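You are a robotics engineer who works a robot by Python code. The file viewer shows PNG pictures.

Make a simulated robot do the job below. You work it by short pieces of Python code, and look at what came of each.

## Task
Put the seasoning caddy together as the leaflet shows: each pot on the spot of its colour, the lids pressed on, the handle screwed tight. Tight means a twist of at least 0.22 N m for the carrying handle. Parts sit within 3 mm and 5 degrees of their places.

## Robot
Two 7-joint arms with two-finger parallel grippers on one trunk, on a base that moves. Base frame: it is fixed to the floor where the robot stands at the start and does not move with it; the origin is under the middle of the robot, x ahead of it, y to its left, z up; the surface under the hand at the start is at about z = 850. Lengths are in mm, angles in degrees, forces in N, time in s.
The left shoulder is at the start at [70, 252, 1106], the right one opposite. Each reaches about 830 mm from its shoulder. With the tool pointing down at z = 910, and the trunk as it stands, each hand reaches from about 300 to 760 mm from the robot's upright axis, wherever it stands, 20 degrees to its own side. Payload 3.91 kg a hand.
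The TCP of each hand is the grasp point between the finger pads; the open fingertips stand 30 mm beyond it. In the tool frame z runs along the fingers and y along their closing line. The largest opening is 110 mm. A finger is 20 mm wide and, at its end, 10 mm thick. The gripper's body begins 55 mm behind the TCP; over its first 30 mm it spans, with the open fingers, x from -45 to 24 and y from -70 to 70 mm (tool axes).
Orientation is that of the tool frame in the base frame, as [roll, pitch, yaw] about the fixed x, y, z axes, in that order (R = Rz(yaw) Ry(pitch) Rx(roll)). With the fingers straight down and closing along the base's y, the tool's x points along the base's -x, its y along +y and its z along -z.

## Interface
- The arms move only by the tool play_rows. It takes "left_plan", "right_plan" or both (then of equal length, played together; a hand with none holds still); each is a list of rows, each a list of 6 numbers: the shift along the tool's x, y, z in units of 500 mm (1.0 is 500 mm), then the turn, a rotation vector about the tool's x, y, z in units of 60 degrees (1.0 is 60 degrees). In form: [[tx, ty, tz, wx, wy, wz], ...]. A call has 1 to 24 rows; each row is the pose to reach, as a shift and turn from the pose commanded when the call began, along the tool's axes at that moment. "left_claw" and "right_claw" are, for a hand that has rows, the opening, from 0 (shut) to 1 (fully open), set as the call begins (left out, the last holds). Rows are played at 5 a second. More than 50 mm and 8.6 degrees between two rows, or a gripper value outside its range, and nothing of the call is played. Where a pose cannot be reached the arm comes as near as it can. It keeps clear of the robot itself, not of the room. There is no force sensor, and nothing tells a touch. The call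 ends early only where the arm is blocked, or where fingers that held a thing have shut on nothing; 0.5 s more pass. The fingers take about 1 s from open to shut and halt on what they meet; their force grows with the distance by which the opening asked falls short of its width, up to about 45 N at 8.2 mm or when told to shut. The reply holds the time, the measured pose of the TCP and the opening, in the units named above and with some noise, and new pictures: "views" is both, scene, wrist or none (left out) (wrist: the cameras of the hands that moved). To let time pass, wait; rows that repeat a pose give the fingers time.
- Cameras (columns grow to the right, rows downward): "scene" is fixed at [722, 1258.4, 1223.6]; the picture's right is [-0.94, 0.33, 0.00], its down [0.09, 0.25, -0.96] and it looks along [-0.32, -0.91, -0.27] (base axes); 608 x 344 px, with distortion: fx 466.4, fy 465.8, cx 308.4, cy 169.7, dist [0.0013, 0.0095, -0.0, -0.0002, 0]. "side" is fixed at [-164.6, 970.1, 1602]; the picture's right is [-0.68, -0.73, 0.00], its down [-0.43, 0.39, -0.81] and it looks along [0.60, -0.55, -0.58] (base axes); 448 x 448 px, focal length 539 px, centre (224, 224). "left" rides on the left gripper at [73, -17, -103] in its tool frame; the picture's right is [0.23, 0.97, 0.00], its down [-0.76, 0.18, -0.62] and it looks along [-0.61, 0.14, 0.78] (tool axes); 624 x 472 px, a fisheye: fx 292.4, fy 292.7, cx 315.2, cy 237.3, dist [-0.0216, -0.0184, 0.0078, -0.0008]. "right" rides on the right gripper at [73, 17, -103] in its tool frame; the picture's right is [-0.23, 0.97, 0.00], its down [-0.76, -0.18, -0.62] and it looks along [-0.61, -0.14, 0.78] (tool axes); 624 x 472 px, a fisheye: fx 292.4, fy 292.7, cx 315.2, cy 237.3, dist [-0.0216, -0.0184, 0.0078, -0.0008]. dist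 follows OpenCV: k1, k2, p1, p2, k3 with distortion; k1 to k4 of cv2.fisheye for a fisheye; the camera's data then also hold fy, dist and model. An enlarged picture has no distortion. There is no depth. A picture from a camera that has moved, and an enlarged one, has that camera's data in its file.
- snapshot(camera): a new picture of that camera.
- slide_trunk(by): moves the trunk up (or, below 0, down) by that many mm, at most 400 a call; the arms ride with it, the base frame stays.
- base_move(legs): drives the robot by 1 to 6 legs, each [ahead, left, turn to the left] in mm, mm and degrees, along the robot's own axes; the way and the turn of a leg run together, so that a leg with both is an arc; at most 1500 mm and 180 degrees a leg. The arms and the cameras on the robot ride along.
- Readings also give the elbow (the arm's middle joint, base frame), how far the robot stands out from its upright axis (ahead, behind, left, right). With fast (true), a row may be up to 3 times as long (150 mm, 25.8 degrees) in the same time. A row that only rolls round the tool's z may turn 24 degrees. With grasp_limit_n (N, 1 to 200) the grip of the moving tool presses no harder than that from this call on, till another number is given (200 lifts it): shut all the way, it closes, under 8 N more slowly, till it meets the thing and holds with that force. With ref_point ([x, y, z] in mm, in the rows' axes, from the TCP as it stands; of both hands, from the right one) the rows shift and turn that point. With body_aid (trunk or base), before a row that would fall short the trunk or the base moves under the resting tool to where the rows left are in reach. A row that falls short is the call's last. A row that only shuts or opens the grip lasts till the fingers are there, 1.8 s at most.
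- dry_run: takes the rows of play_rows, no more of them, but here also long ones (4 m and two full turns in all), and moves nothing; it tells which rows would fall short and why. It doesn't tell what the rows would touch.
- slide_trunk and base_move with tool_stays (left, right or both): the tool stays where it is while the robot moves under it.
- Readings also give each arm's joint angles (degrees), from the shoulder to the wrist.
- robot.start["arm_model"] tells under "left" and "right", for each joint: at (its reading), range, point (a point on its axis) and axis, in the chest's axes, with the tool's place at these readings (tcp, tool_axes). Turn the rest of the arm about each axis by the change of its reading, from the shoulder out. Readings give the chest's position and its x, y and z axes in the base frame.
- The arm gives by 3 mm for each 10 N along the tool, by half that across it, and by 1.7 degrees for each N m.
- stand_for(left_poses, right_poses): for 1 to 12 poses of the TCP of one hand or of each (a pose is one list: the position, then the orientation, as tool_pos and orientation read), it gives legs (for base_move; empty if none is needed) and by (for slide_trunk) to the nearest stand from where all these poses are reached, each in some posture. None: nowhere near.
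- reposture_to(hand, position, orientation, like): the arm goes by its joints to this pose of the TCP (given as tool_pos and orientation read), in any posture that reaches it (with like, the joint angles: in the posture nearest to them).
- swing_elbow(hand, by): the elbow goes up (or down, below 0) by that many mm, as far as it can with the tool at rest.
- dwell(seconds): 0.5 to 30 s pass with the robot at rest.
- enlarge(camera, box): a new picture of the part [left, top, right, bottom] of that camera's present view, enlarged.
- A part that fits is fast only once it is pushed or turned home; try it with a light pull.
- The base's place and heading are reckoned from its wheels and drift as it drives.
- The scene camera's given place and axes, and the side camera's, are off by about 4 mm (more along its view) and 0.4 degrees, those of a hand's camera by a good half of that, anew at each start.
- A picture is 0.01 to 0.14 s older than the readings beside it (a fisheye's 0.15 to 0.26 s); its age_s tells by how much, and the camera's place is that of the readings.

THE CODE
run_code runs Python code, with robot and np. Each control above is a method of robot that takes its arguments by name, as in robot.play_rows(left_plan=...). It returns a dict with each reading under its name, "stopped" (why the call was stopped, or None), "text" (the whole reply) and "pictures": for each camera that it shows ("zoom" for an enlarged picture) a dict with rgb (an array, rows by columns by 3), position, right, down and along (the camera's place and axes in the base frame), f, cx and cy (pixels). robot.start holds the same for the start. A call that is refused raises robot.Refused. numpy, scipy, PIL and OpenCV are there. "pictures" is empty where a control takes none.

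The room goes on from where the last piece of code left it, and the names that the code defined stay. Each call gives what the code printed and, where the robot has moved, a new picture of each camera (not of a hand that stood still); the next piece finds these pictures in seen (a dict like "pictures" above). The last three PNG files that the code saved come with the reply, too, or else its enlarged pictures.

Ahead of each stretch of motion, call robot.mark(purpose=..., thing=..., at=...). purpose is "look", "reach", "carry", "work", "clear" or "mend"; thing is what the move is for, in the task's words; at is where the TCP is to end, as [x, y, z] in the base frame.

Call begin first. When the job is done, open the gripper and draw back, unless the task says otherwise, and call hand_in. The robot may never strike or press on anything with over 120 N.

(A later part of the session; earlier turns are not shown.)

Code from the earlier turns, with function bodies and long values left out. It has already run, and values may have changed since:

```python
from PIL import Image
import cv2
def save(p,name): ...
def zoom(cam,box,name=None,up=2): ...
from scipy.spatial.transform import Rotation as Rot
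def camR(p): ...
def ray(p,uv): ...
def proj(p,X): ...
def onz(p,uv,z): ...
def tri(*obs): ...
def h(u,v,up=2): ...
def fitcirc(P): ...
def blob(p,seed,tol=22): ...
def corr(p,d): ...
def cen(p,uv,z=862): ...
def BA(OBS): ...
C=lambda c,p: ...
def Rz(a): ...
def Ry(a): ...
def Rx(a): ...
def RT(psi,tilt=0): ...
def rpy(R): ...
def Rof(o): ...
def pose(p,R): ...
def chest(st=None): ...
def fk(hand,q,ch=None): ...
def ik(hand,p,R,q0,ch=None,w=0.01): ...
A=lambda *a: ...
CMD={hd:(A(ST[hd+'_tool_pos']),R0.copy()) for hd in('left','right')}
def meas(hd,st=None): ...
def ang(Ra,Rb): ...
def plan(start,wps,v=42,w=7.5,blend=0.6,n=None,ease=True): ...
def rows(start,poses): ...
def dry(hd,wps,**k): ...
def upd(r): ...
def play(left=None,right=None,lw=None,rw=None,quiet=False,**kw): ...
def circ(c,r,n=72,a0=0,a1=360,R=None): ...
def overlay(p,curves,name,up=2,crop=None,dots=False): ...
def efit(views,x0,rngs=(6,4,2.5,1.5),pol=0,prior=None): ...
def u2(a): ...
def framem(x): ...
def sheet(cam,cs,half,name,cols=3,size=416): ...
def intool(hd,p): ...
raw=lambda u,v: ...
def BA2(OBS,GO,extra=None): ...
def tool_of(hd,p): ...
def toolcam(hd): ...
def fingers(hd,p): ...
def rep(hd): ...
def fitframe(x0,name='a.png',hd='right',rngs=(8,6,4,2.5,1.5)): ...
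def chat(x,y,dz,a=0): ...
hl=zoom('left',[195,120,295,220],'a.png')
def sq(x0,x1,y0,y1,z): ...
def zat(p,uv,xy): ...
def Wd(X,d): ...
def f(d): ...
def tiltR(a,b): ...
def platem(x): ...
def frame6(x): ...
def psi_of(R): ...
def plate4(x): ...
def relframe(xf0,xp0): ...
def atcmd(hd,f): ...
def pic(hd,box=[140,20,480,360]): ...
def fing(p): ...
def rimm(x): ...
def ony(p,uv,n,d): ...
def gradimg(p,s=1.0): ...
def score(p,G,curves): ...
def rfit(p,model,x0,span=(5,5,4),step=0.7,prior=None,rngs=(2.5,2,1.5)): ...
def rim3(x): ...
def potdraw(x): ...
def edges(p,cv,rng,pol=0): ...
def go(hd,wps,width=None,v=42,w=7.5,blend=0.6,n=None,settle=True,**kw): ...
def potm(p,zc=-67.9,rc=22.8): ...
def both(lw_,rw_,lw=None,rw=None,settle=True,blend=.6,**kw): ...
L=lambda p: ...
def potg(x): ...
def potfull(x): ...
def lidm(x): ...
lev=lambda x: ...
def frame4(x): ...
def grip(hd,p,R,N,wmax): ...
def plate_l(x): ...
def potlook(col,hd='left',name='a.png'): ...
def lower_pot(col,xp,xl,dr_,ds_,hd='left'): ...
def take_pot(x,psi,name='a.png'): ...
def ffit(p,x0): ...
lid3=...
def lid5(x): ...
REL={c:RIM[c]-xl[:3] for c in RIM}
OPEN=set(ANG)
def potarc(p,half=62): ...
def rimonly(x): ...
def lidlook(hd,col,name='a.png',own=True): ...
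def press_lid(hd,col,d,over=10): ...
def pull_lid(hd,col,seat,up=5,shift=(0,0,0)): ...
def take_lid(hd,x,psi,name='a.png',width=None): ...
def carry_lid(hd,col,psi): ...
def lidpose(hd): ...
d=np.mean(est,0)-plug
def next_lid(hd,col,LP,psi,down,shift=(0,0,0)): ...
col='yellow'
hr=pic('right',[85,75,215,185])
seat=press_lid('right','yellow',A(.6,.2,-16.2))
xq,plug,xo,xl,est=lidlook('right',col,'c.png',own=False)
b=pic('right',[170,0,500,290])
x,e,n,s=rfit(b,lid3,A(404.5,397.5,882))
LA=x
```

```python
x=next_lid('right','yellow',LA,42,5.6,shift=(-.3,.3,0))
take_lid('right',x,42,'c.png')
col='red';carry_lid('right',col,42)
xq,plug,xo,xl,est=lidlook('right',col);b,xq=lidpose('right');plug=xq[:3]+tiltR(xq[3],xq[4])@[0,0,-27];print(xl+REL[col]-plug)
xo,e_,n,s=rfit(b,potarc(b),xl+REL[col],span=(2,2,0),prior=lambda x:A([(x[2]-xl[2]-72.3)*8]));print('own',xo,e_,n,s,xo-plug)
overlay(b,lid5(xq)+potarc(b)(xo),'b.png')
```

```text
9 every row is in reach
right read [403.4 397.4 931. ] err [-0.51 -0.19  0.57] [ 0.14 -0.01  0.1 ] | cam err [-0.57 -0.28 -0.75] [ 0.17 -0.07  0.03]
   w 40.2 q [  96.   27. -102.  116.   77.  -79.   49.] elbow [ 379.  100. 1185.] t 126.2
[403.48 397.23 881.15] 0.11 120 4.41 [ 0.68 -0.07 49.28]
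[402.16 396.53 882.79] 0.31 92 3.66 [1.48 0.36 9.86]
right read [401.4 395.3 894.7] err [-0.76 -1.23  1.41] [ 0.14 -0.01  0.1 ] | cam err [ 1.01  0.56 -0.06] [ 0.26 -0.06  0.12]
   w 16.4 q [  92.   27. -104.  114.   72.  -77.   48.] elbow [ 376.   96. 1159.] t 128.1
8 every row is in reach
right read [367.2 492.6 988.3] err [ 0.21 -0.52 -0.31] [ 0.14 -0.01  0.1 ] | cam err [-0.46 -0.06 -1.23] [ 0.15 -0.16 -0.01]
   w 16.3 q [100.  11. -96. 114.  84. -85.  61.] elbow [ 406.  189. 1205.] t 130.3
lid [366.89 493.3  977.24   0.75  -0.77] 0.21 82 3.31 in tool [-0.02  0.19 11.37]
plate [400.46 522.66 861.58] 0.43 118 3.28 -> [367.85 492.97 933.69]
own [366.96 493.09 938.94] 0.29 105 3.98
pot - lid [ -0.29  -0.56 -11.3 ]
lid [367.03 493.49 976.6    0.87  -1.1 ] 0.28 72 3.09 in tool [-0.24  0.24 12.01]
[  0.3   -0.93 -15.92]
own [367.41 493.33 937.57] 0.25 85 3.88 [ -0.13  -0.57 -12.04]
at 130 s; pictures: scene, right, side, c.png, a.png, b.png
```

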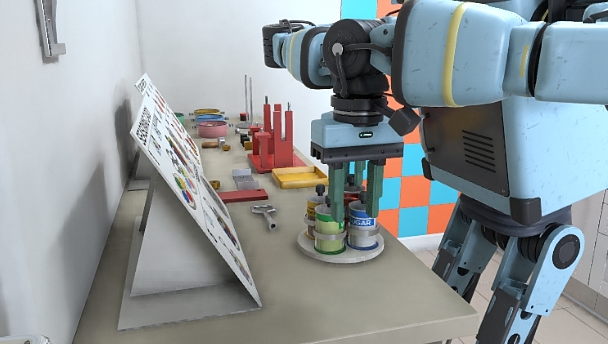

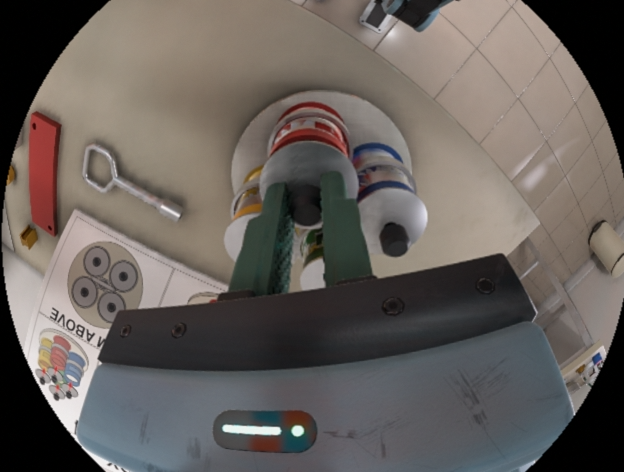

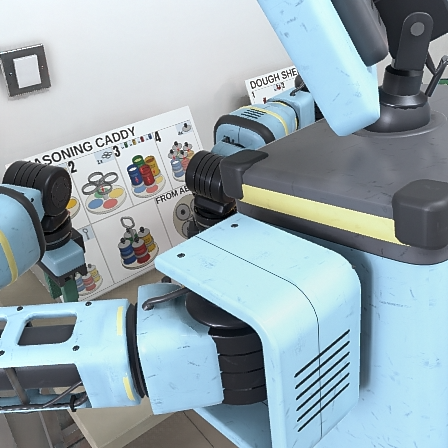

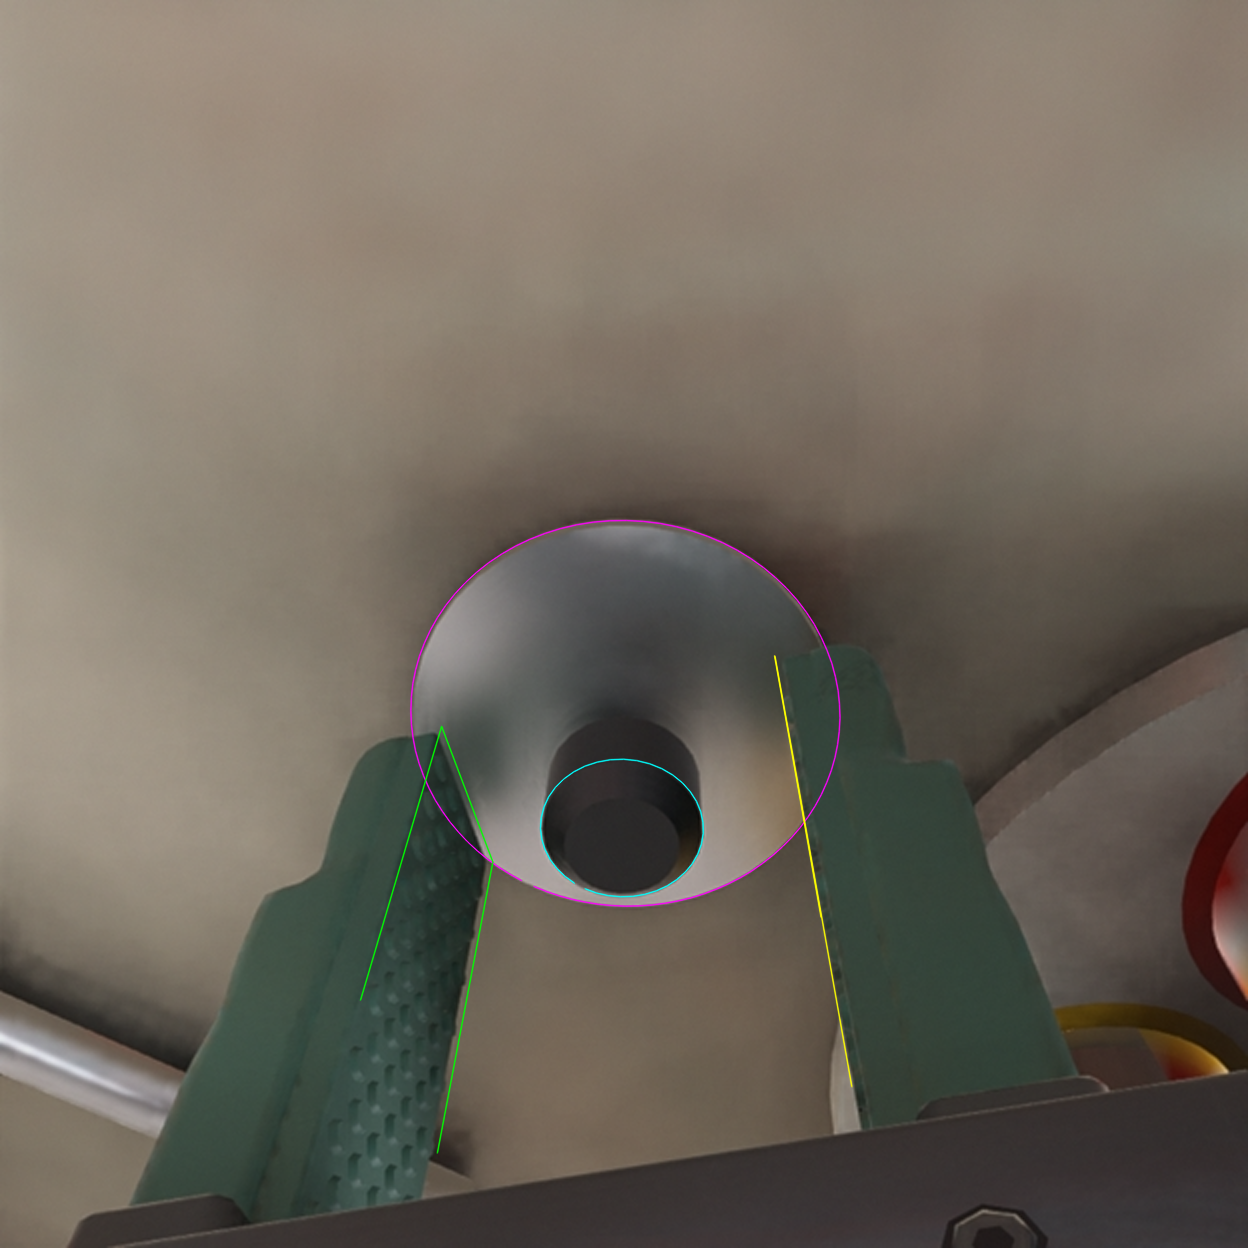

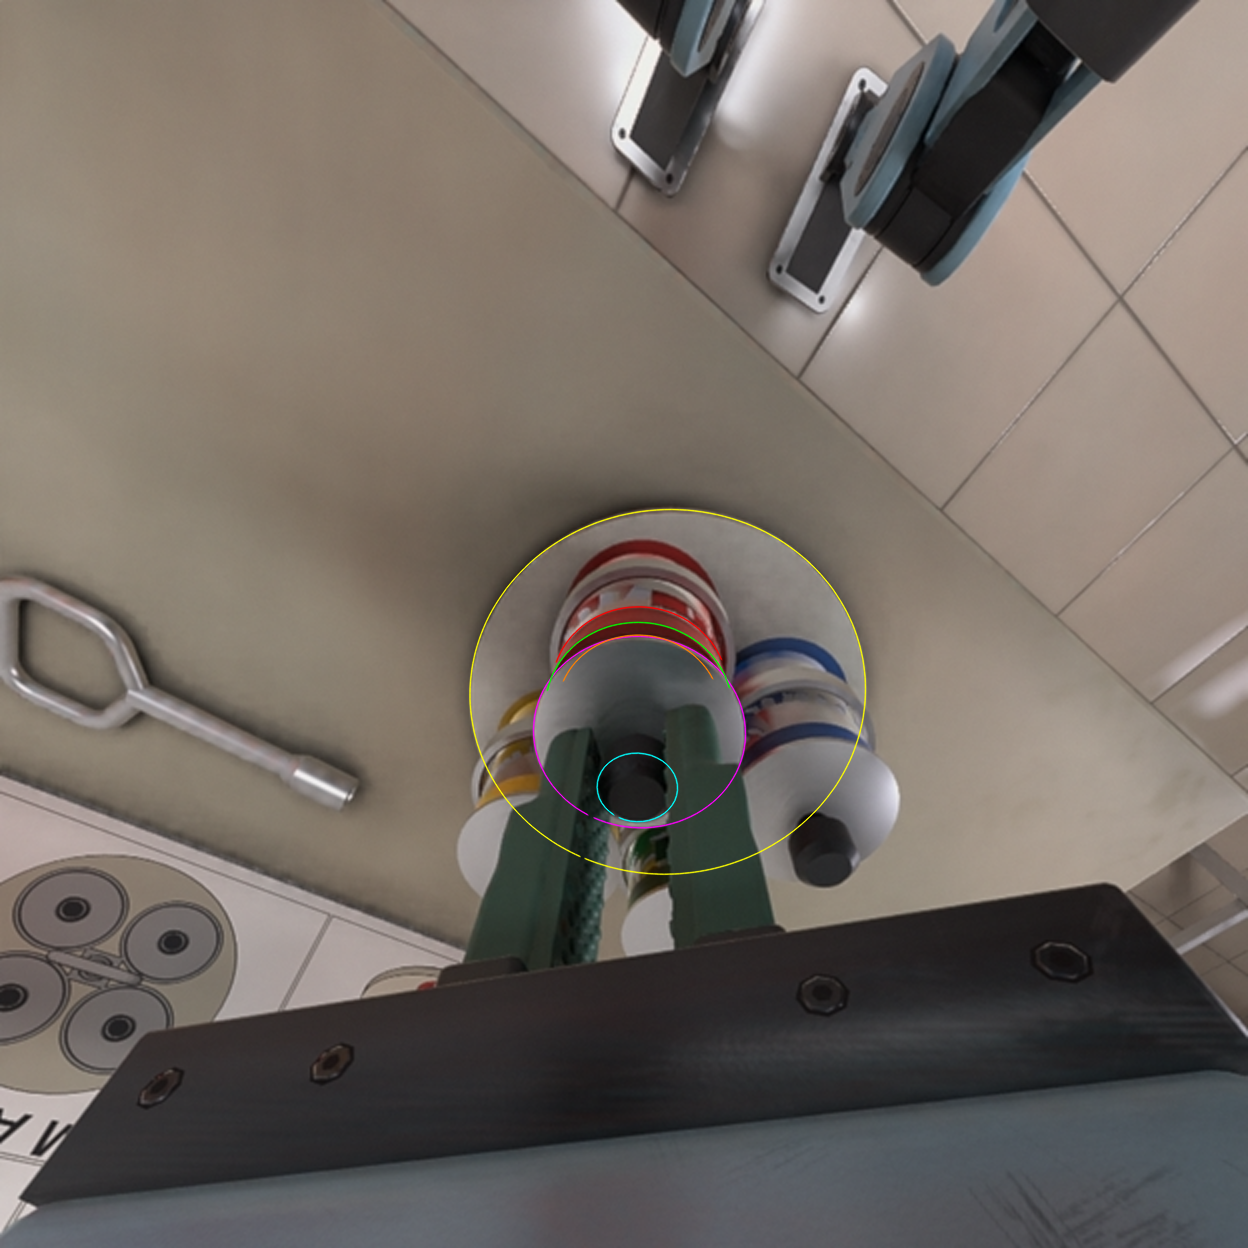

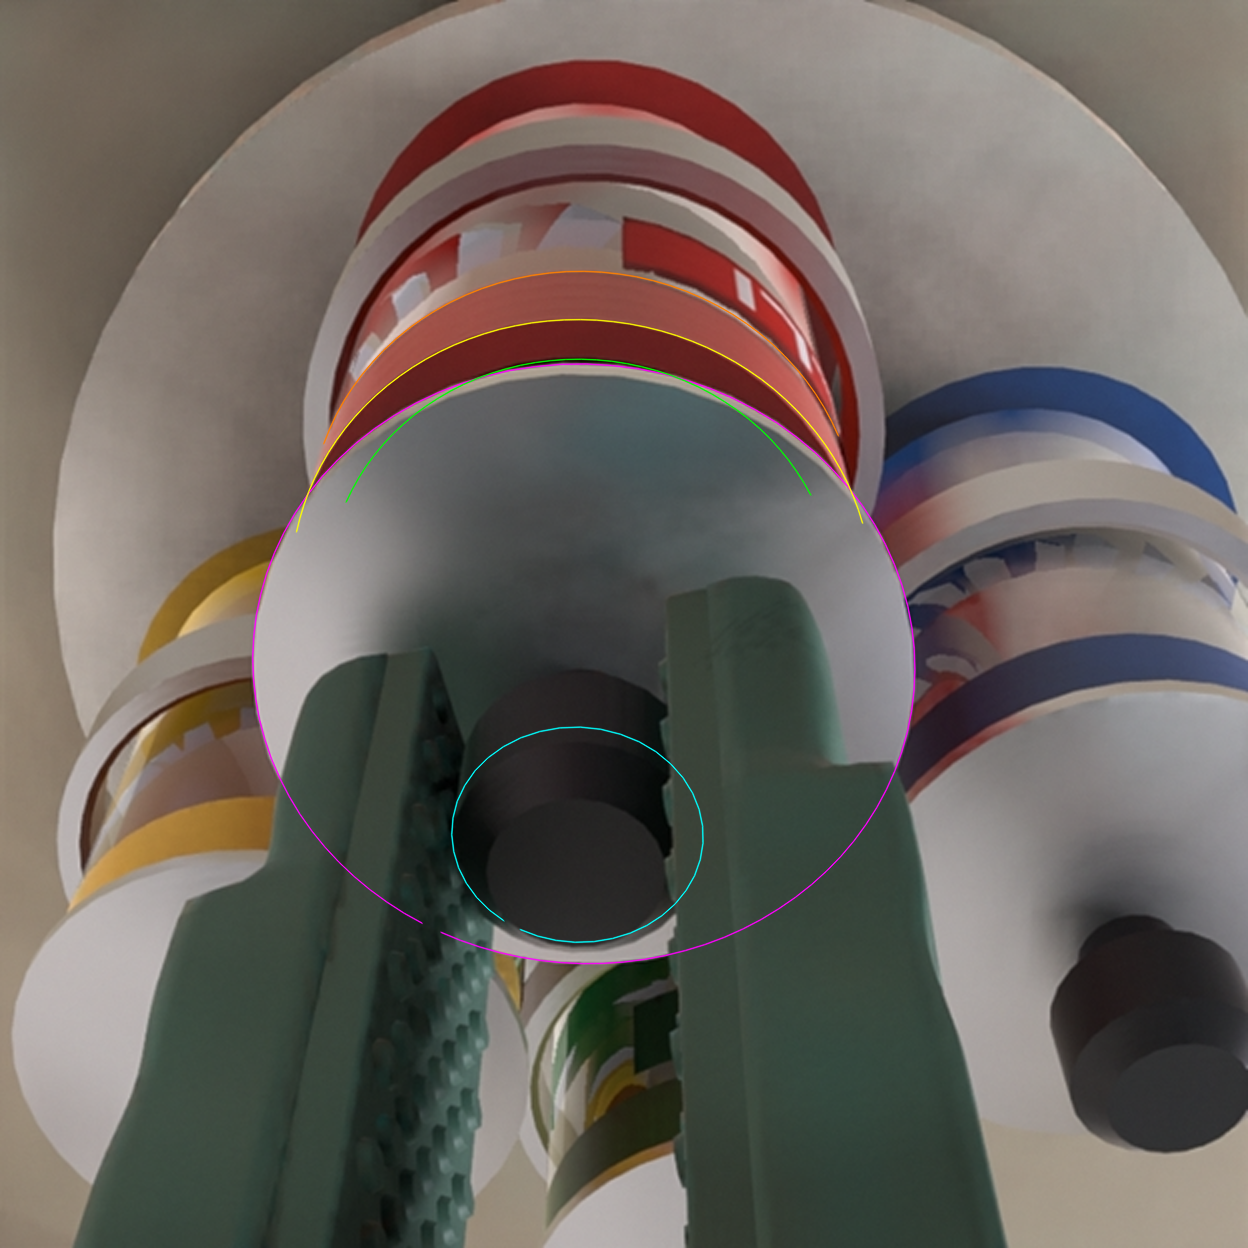

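```python
seat=press_lid('right','red',A(.5,-.4,-16))
za=zoom('scene',[310,170,380,230]);ba=pic('right',[230,90,400,260])
pull_lid('right','red',seat)
zb=zoom('scene',[310,170,380,230]);bb=pic('right',[230,90,400,260])
Image.fromarray(np.hstack([za['rgb'],zb['rgb']])).save('a.png');Image.fromarray(np.hstack([ba['rgb'],bb['rgb']])).save('b.png')
def topview(p,z,x0,x1,y0,y1,s=8):
    xs=np.arange(x0,x1,1/s);ys=np.arange(y0,y1,1/s);Y,X=np.meshgrid(ys,xs)
    Z=z(X,Y) if callable(z) else np.full_like(X,z)
    uv=proj(p,np.c_[X.ravel(),Y.ravel(),Z.ravel()]).reshape(*X.shape,2).astype(np.float32)
    im=cv2.remap(p['rgb'],uv[...,0],uv[...,1],cv2.INTER_CUBIC)
    for y in range(int(np.ceil(y0/10))*10,int(y1),10): cv2.line(im,(int((y-y0)*s),0),(int((y-y0)*s),8),(255,0,0));cv2.putText(im,str(y),(int((y-y0)*s)-12,22),0,.4,(255,0,0))
    for x in range(int(np.ceil(x0/10))*10,int(x1),10): cv2.line(im,(0,int((x-x0)*s)),(8,int((x-x0)*s)),(255,0,0));cv2.putText(im,str(x),(10,int((x-x0)*s)+4),0,.4,(255,0,0))
    return im
zf=lambda X,Y:854+(Y-283)*5/115
Image.fromarray(np.vstack([topview(hr,zf,460,535,270,430),topview(C('left',hl),zf,460,535,270,430)])).save('c.png')
```

```text
right read [366.1 491.  973.2] err [-1.39 -1.72 10.59] [ 0.48 -0.24  0.2 ] | cam err [-1.55 -0.76  9.43] [ 0.44 -0.23  0.16]
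   w 16.3 q [ 99.  11. -97. 113.  82. -84.  60.] elbow [ 404.  187. 1196.] t 132.2
right read [367.8 491.6 976.1] err [ 0.31 -1.12 -1.51] [ 0.21 -0.08  0.1 ] | cam err [ 0.28 -0.92 -1.85] [ 0.16 -0.13  0.01]
   w 16.3 q [100.  11. -98. 114.  83. -84.  61.] elbow [ 407.  188. 1206.] t 133.5
at 134 s; pictures: scene, right, side, a.png, b.png, c.png
```

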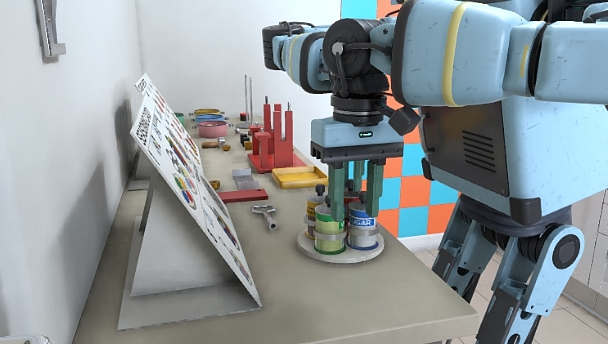

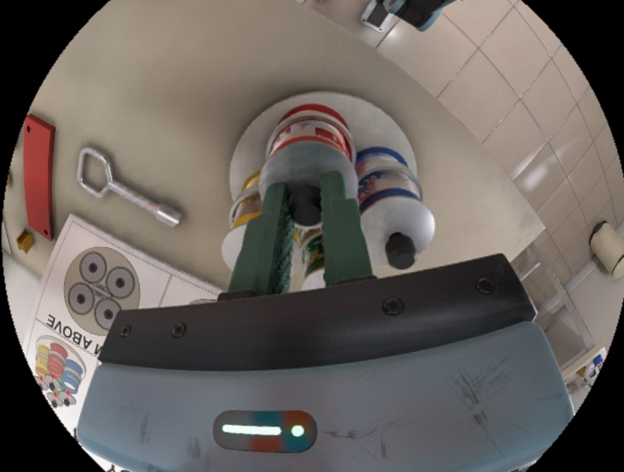

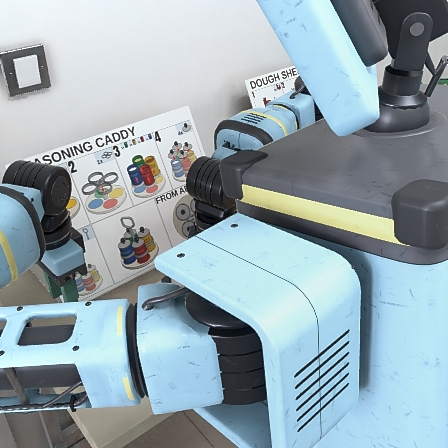

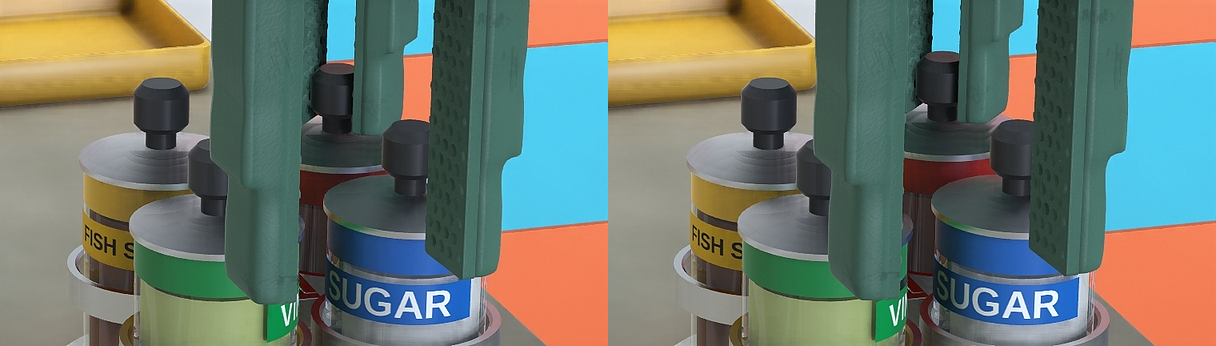

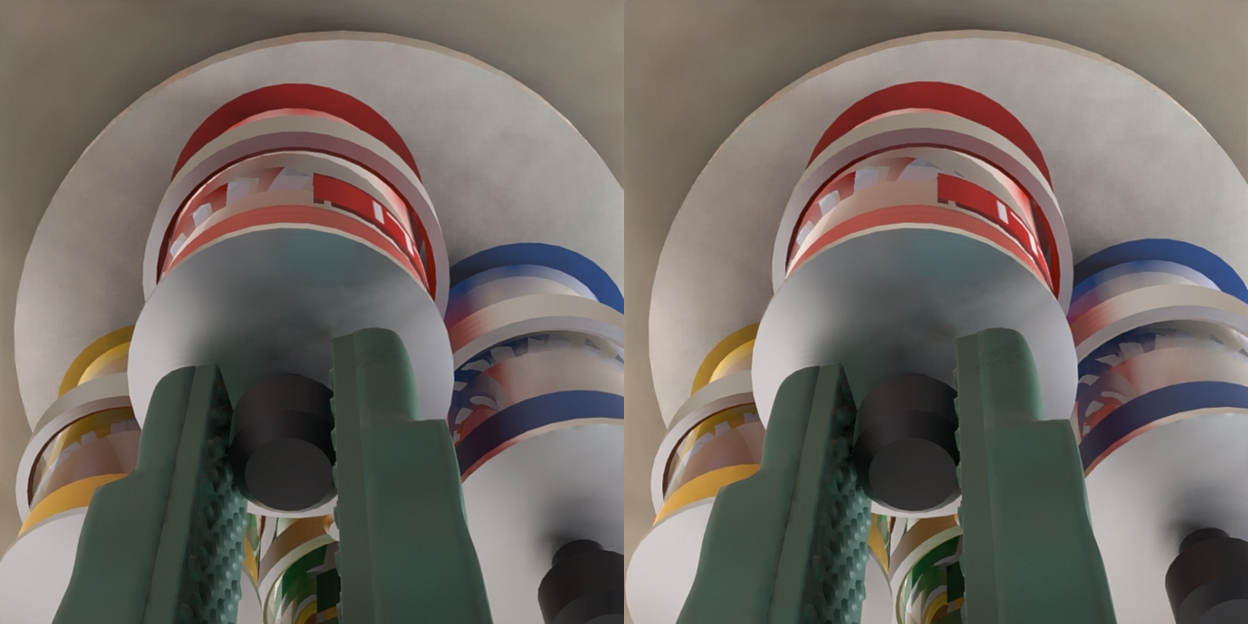

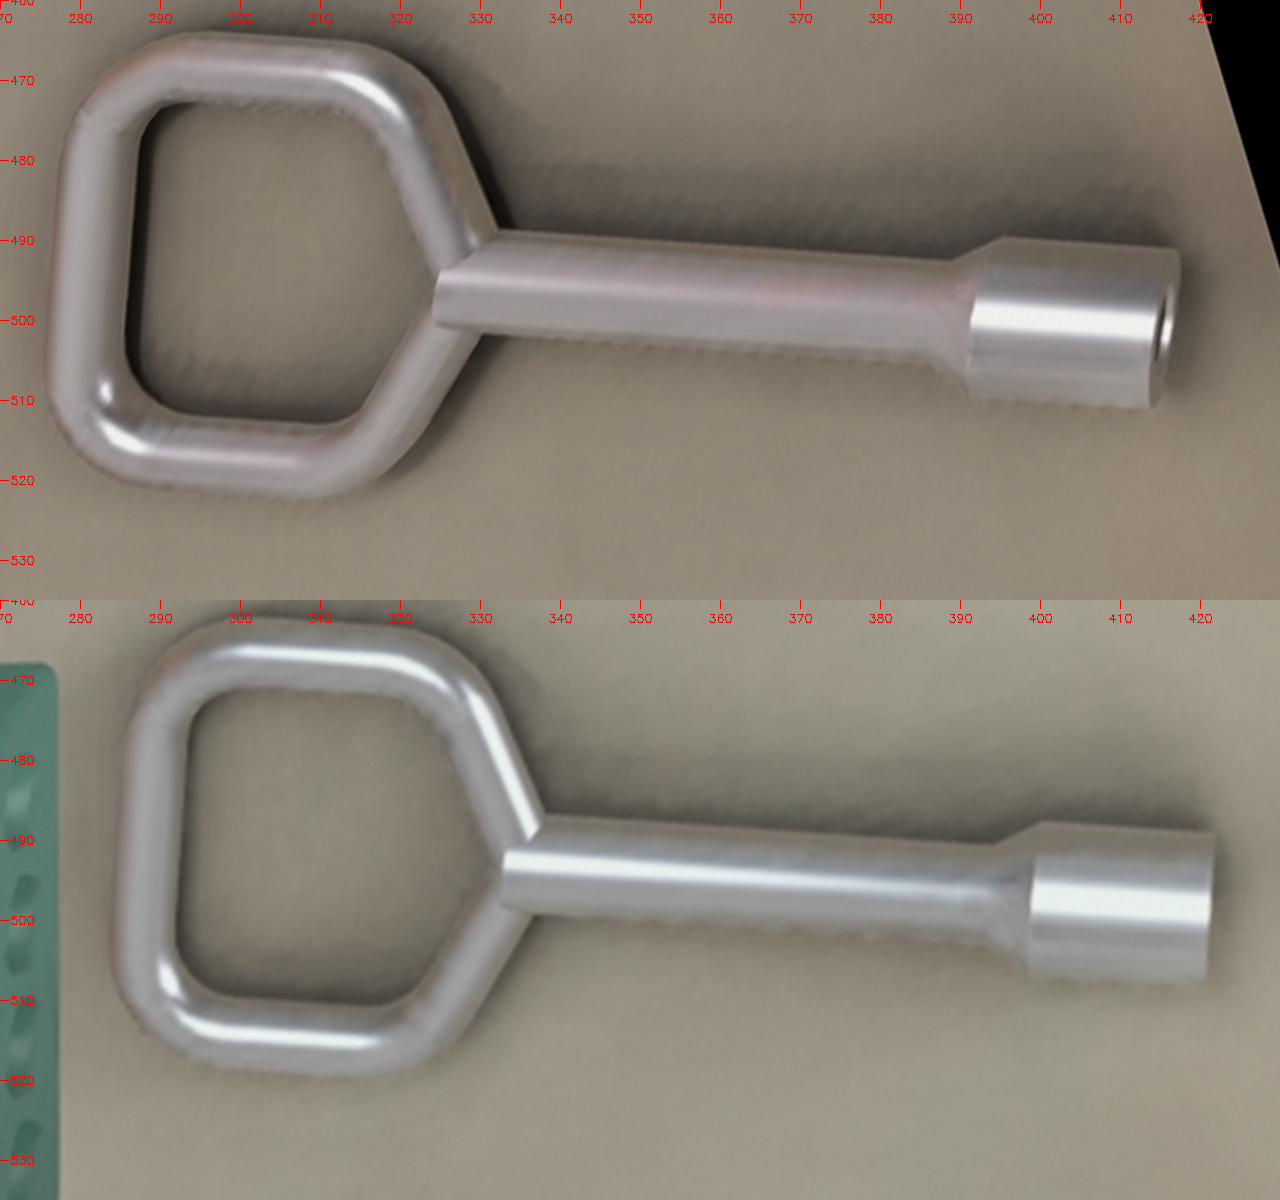

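```python
def handover(G,hd_,tl=45):
    Rl=RT(hd_,tl);up=-Rl[:,0];pl=A(G)-23.8*Rl[:,2];Rr=RT(hd_+360,tl-90);pr=A(G)+77*up
    return pl,Rl,pr,Rr
for G,hd_,tl in[([470,490,1050],-93,45),([470,490,1050],-105,45),([470,490,1050],-105,55),([470,490,1050],-115,55)]:
    pl,Rl,pr,Rr=handover(G,hd_,tl);print(hd_,tl,Rr[:,2],Rl[:,0])
    for hd,p,R,q0 in(('left',pl,Rl,[85,30,-85,110,80,-50,-10]),('right',pr,Rr,[100,30,-95,110,85,-50,-160]),('right',pr-55*Rr[:,2],Rr,[100,30,-95,110,85,-50,-160])):
        q,e=ik(hd,p,R,q0,w=.03);print('  ',hd,p,q.round(0),round(e,1),fk(hd,q)[2][3].round(0))
for p,R in[([400,523,1060],RT(250)),([430,230,1120],RT(240,-20))]:
    q,e=ik('right',A(p),R,[105,10,-95,105,90,-90,-160],w=.03);print(q.round(0),e)
dry('left',[([500,560,1025],RT(-93.5)),([498,362,980],RT(-93.5)),([498,362,881],RT(-93.5))])
```

```text
-93 45 [ 0.04  0.71 -0.71] [ 0.04  0.71 -0.71]
   left [ 470.88  506.81 1066.83] [ 87.  39. -75. 111.  99. -58. -28.] 0.0 [ 342.  915. 1161.]
   right [ 467.15  435.63 1104.45] [ 137.   35. -129.  124.   90.  -14. -172.] 35.6 [ 324.   53. 1373.]
   right [ 465.12  396.79 1143.34] [ 129.   48. -111.  128.   90.  -33. -172.] 49.1 [ 300.   -3. 1326.]
-105 45 [ 0.18  0.68 -0.71] [ 0.18  0.68 -0.71]
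   left [ 474.36  506.26 1066.83] [ 86.  35. -71. 103. 107. -67. -44.] 0.0 [ 351.  896. 1150.]
   right [ 455.91  437.41 1104.45] [ 118.   43. -104.  124.   90.  -36. -172.] 2.8 [ 330.   17. 1287.]
   right [ 445.84  399.84 1143.34] [ 107.   51.  -84.  129.   90.  -51. -172.] 11.4 [ 306.  -16. 1247.]
-105 55 [ 0.15  0.55 -0.82] [ 0.15  0.55 -0.82]
   left [ 475.05  508.83 1063.65] [ 78.  37. -65. 102. 112. -64. -51.] 0.0 [ 335.  904. 1118.]
   right [ 458.57  447.34 1113.07] [ 108.   38.  -87.  119.   90.  -58. -172.] 1.1 [ 354.   44. 1252.]
   right [ 450.4   416.87 1158.13] [  97.   39.  -66.  122.   90.  -75. -172.] 5.0 [ 347.   33. 1208.]
-115 55 [ 0.24  0.52 -0.82] [ 0.24  0.52 -0.82]
   left [ 478.24  507.67 1063.65] [ 78.  32. -63.  94. 116. -74. -61.] 0.0 [ 348.  880. 1115.]
   right [ 451.33  449.97 1113.07] [ 111.   37.  -91.  123.   82.  -57. -155.] 0.0 [ 355.   47. 1266.]
   right [ 438.    421.38 1158.13] [ 115.   42.  -87.  126.   91.  -61. -158.] 0.0 [ 333.   21. 1286.]
[ 107.    7.  -90.  104.   93.  -90. -153.] 0.0026617075605342446
[  76.   59.  -43.  130.   90.  -97. -172.] 13.688043290654129
13 left hand would fall short: row 10, 11, 12, 13 (row 10: the arm would meet the other arm; short by 18.0 mm and 0.0 degrees; the last pose is in reach with the trunk moved by -250.0 mm; with body_aid the robot looks for a place from which the rows are in reach)
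at 134 s; pictures: scene, side
```

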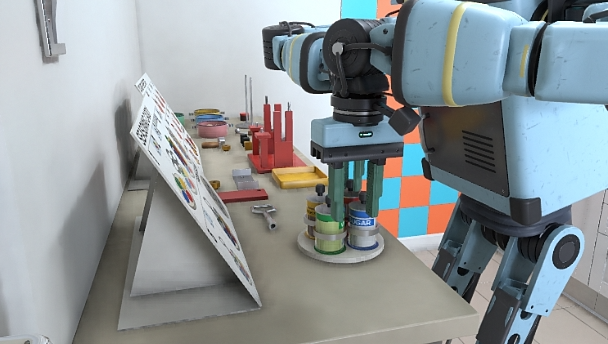

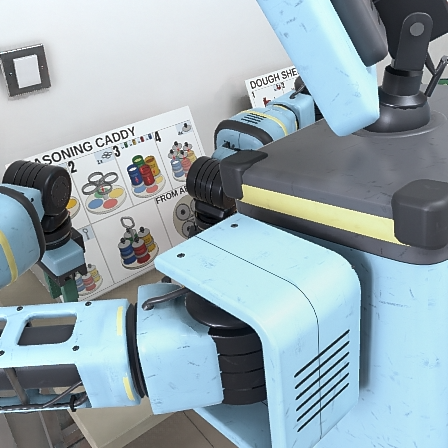

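```python
p,R=CMD['right']
go('right',[(p-[0,-.3,4.6],R,3)],blend=.35,settle=False,quiet=True)
robot.mark(purpose="clear",thing="lid on the red pot",at=[425,200,1085])
play(right=[CMD['right']],rw=40,grasp_limit_n=200,quiet=True);OPEN.discard('red')
wp=[(p+[0,0,32],R,20),([425,200,1085],RT(75,25),42)]
if 'every row' in dry('right',wp)['text']:
    go('right',wp,blend=.5,settle=False)
    HG=A(497.5,362,857.7);Rh=RT(-93.5)
    robot.mark(purpose="reach",thing="carrying handle",at=L(HG+[0,0,24]))
    if 'every row' in dry('left',[([500,520,1020],Rh),(HG+[0,10,115],Rh),(HG+[0,0,24],Rh)])['text']:
        go('left',[([500,520,1020],Rh),(HG+[0,10,110],Rh,38),(HG+[0,0,58],Rh,22)],width=36,blend=.5)
        h1=pic('left',[190,60,430,300])
        Image.fromarray(topview(h1,zf,460,535,270,430)).save('a.png')
        zoom('scene',[290,175,400,265],'b.png')
```

```text
11 every row is in reach
right read [ 426.3  199.5 1084.4] err [ 1.3 -0.5 -0.6] [ 0.27 -0.16  0.16] | cam err [ 1.26 -0.59 -1.2 ] [ 0.31 -0.13  0.1 ]
   w 40.6 q [102.  76. -83. 126. 104. -72. -27.] elbow [ 183.  -93. 1232.] t 137.7
12 every row is in reach
left read [496.5 361.9 914.1] err [-1.  -0.1 -1.6] [-0.11 -0.09  0.1 ] | cam err [-1.34  0.41 -0.55] [-0.02 -0.09  0.21]
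   w 36.3 q [ 87.  -8. -90.  65.  74. -85. -19.] elbow [ 387.  651. 1140.] t 140.8
at 141 s; pictures: scene, right, left, side, a.png, b.png
```

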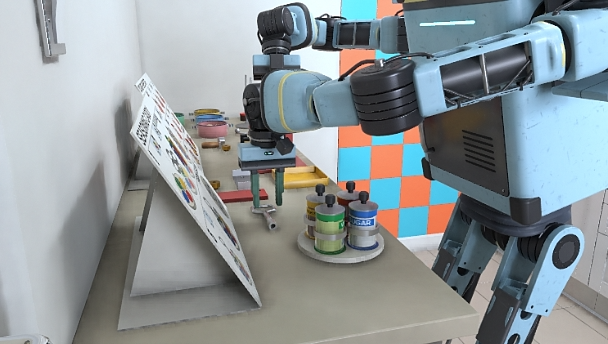

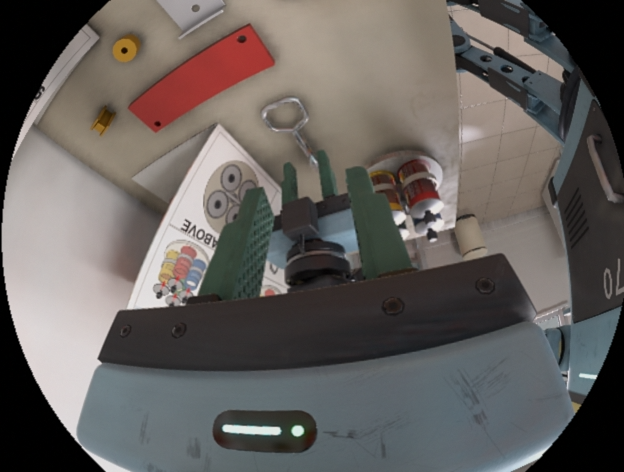

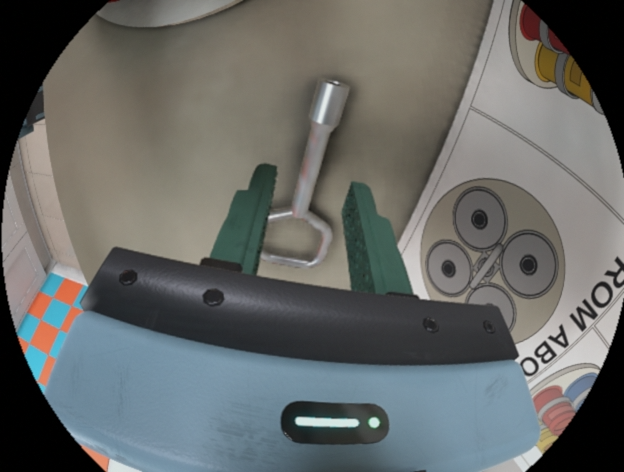

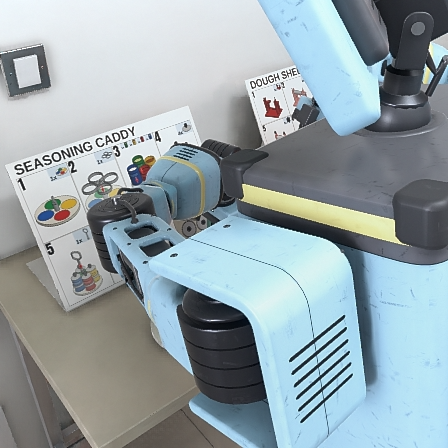

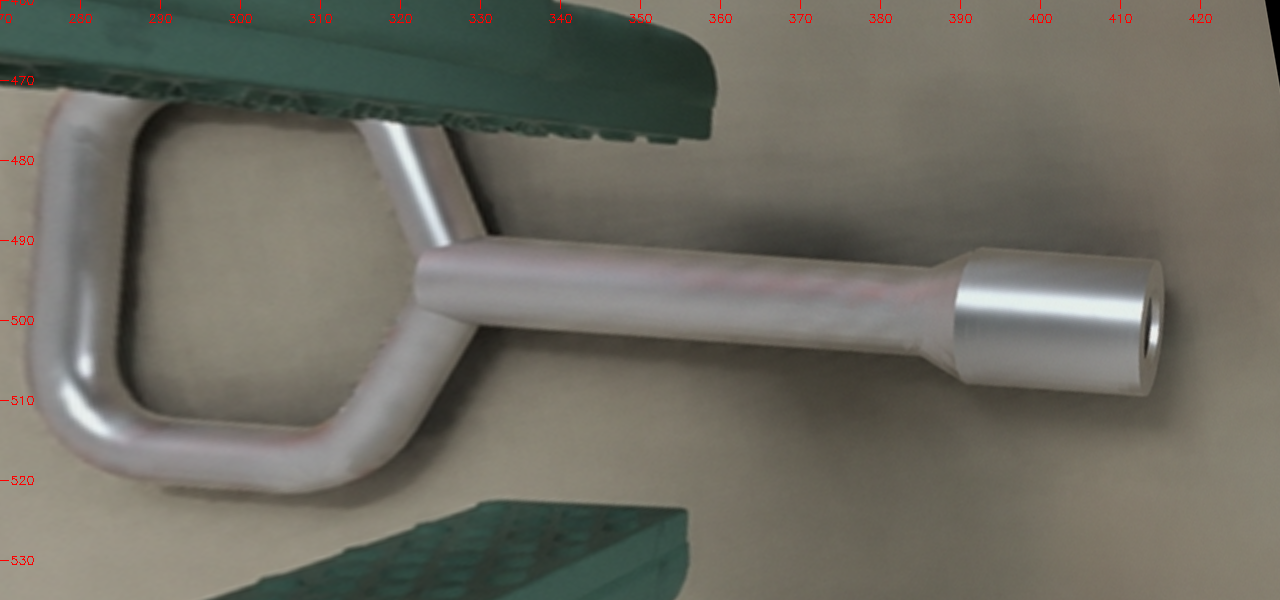

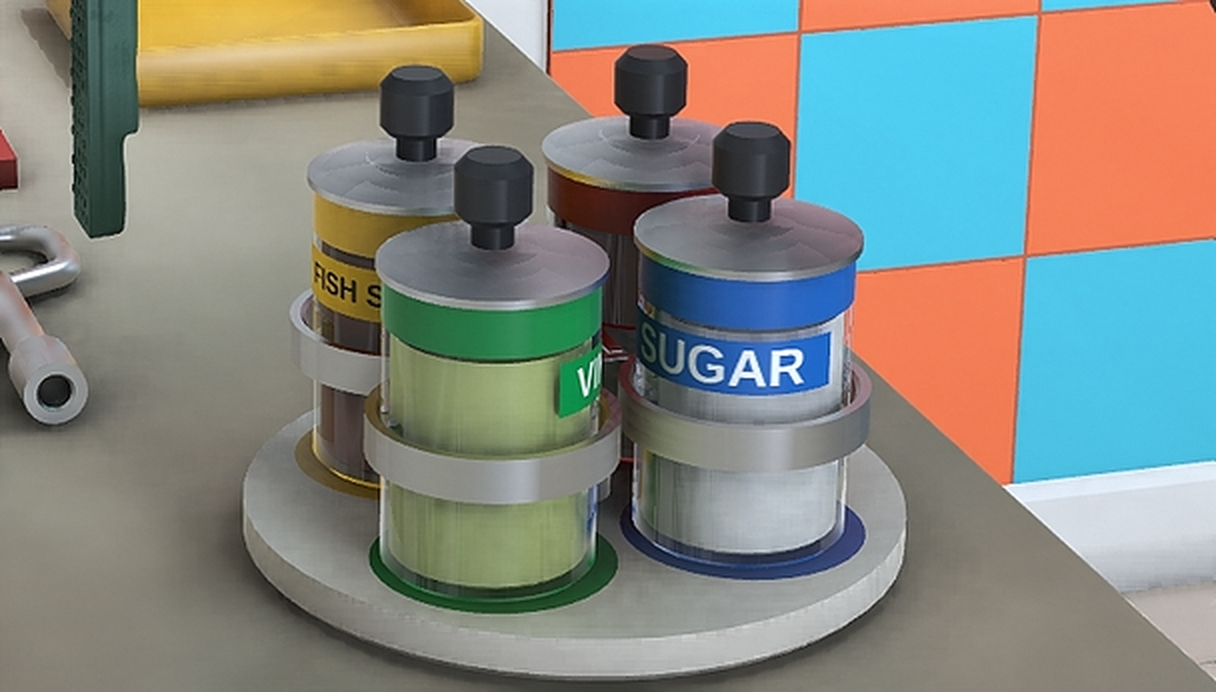

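```python
def cyl(o,a,b,r,n=14):
    u=(b-a)/np.linalg.norm(b-a);v=o-a;v=v-u*(v@u);d=np.linalg.norm(v);v/=d;w=np.cross(u,v);c=r/d;s=np.sqrt(max(1-c*c,0))
    return [np.linspace(a,b,n)+r*(c*v+k*s*w) for k in(1,-1)]
HS=A(8.5,5.5,4,23.5,132.5,22,89)
def hmodel(p,Rb,S=None,parts='cSsbt'):
    # Rb columns: width, normal, axis toward loop; origin: socket end
    def m(x):
        s=x[6:] if len(x)>6 else (HS if S is None else S)
        R=Rot.from_rotvec(np.radians(x[3:6])).as_matrix()@Rb;P=lambda w,u:x[:3]+R@[w,0,u];o=A(p['position']);cv=[]
        d=R.T@(o-x[:3]);a=round(np.degrees(np.arctan2(d[1],d[0]))/10)*10
        if 'c' in parts: cv+=[circ(P(0,0),s[0],n=20,a0=a-70,a1=a+70,R=R),circ(P(0,s[5]),s[0],n=20,a0=a-70,a1=a+70,R=R),circ(P(0,s[6]),s[1],n=8,a0=a-35,a1=a+35,R=R)]
        if 'S' in parts: cv+=cyl(o,P(0,2),P(0,20),s[0])
        if 's' in parts: cv+=cyl(o,P(0,30),P(0,82),s[1],n=28)
        if 'b' in parts: cv+=cyl(o,P(s[3],104),P(s[3],120),s[2])+cyl(o,P(-s[3],104),P(-s[3],120),s[2])
        if 't' in parts: cv+=cyl(o,P(-12,s[4]),P(12,s[4]),s[2])
        return cv
    return m
def hframe(u,w):
    u=A(u)/np.linalg.norm(u);w=A(w)-u*(u@A(w));w/=np.linalg.norm(w);return np.stack([w,np.cross(u,w),u],1)
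def hR(x,Rb): return Rot.from_rotvec(np.radians(x[3:6])).as_matrix()@Rb
Rb0=hframe([-np.sin(np.radians(3.7)),-1,-0.04],[1,0,0]);ims=[]
for nm,p,x0 in[('h1',h1,[501,414,858.7]),('hr',hr,[501,415.3,858.7]),('hl',C('left',hl),[498.3,421.3,858.7])]:
    x,e,n=efit([(p,hmodel(p,Rb0))],np.r_[x0,0,0,0,HS],rngs=(5,4,3,2,1.5),prior=lambda x:np.r_[(x[2]-858.7)*1,x[3:5]*3,(x[6:]-HS)*.5]);print(nm,x,e,n)
    overlay(p,hmodel(p,Rb0)(x),{'h1':'a','hr':'b','hl':'c'}[nm]+'.png')
```

```text
h1 [500.98 413.86 858.63   0.01  -0.    -0.39   8.58   5.56   4.07  24.19 130.59  22.2   88.76] 0.07 187
hr [501.53 415.48 858.7    0.04   0.04  -0.69   8.61   5.33   3.46  24.32 132.5   22.29  88.82] 0.1 169
hl [499.31 421.2  858.72   0.02   0.02  -0.4    8.45   5.39   3.81  23.93 133.29  22.09  87.88] 0.09 196
at 141 s; pictures: a.png, b.png, c.png
```

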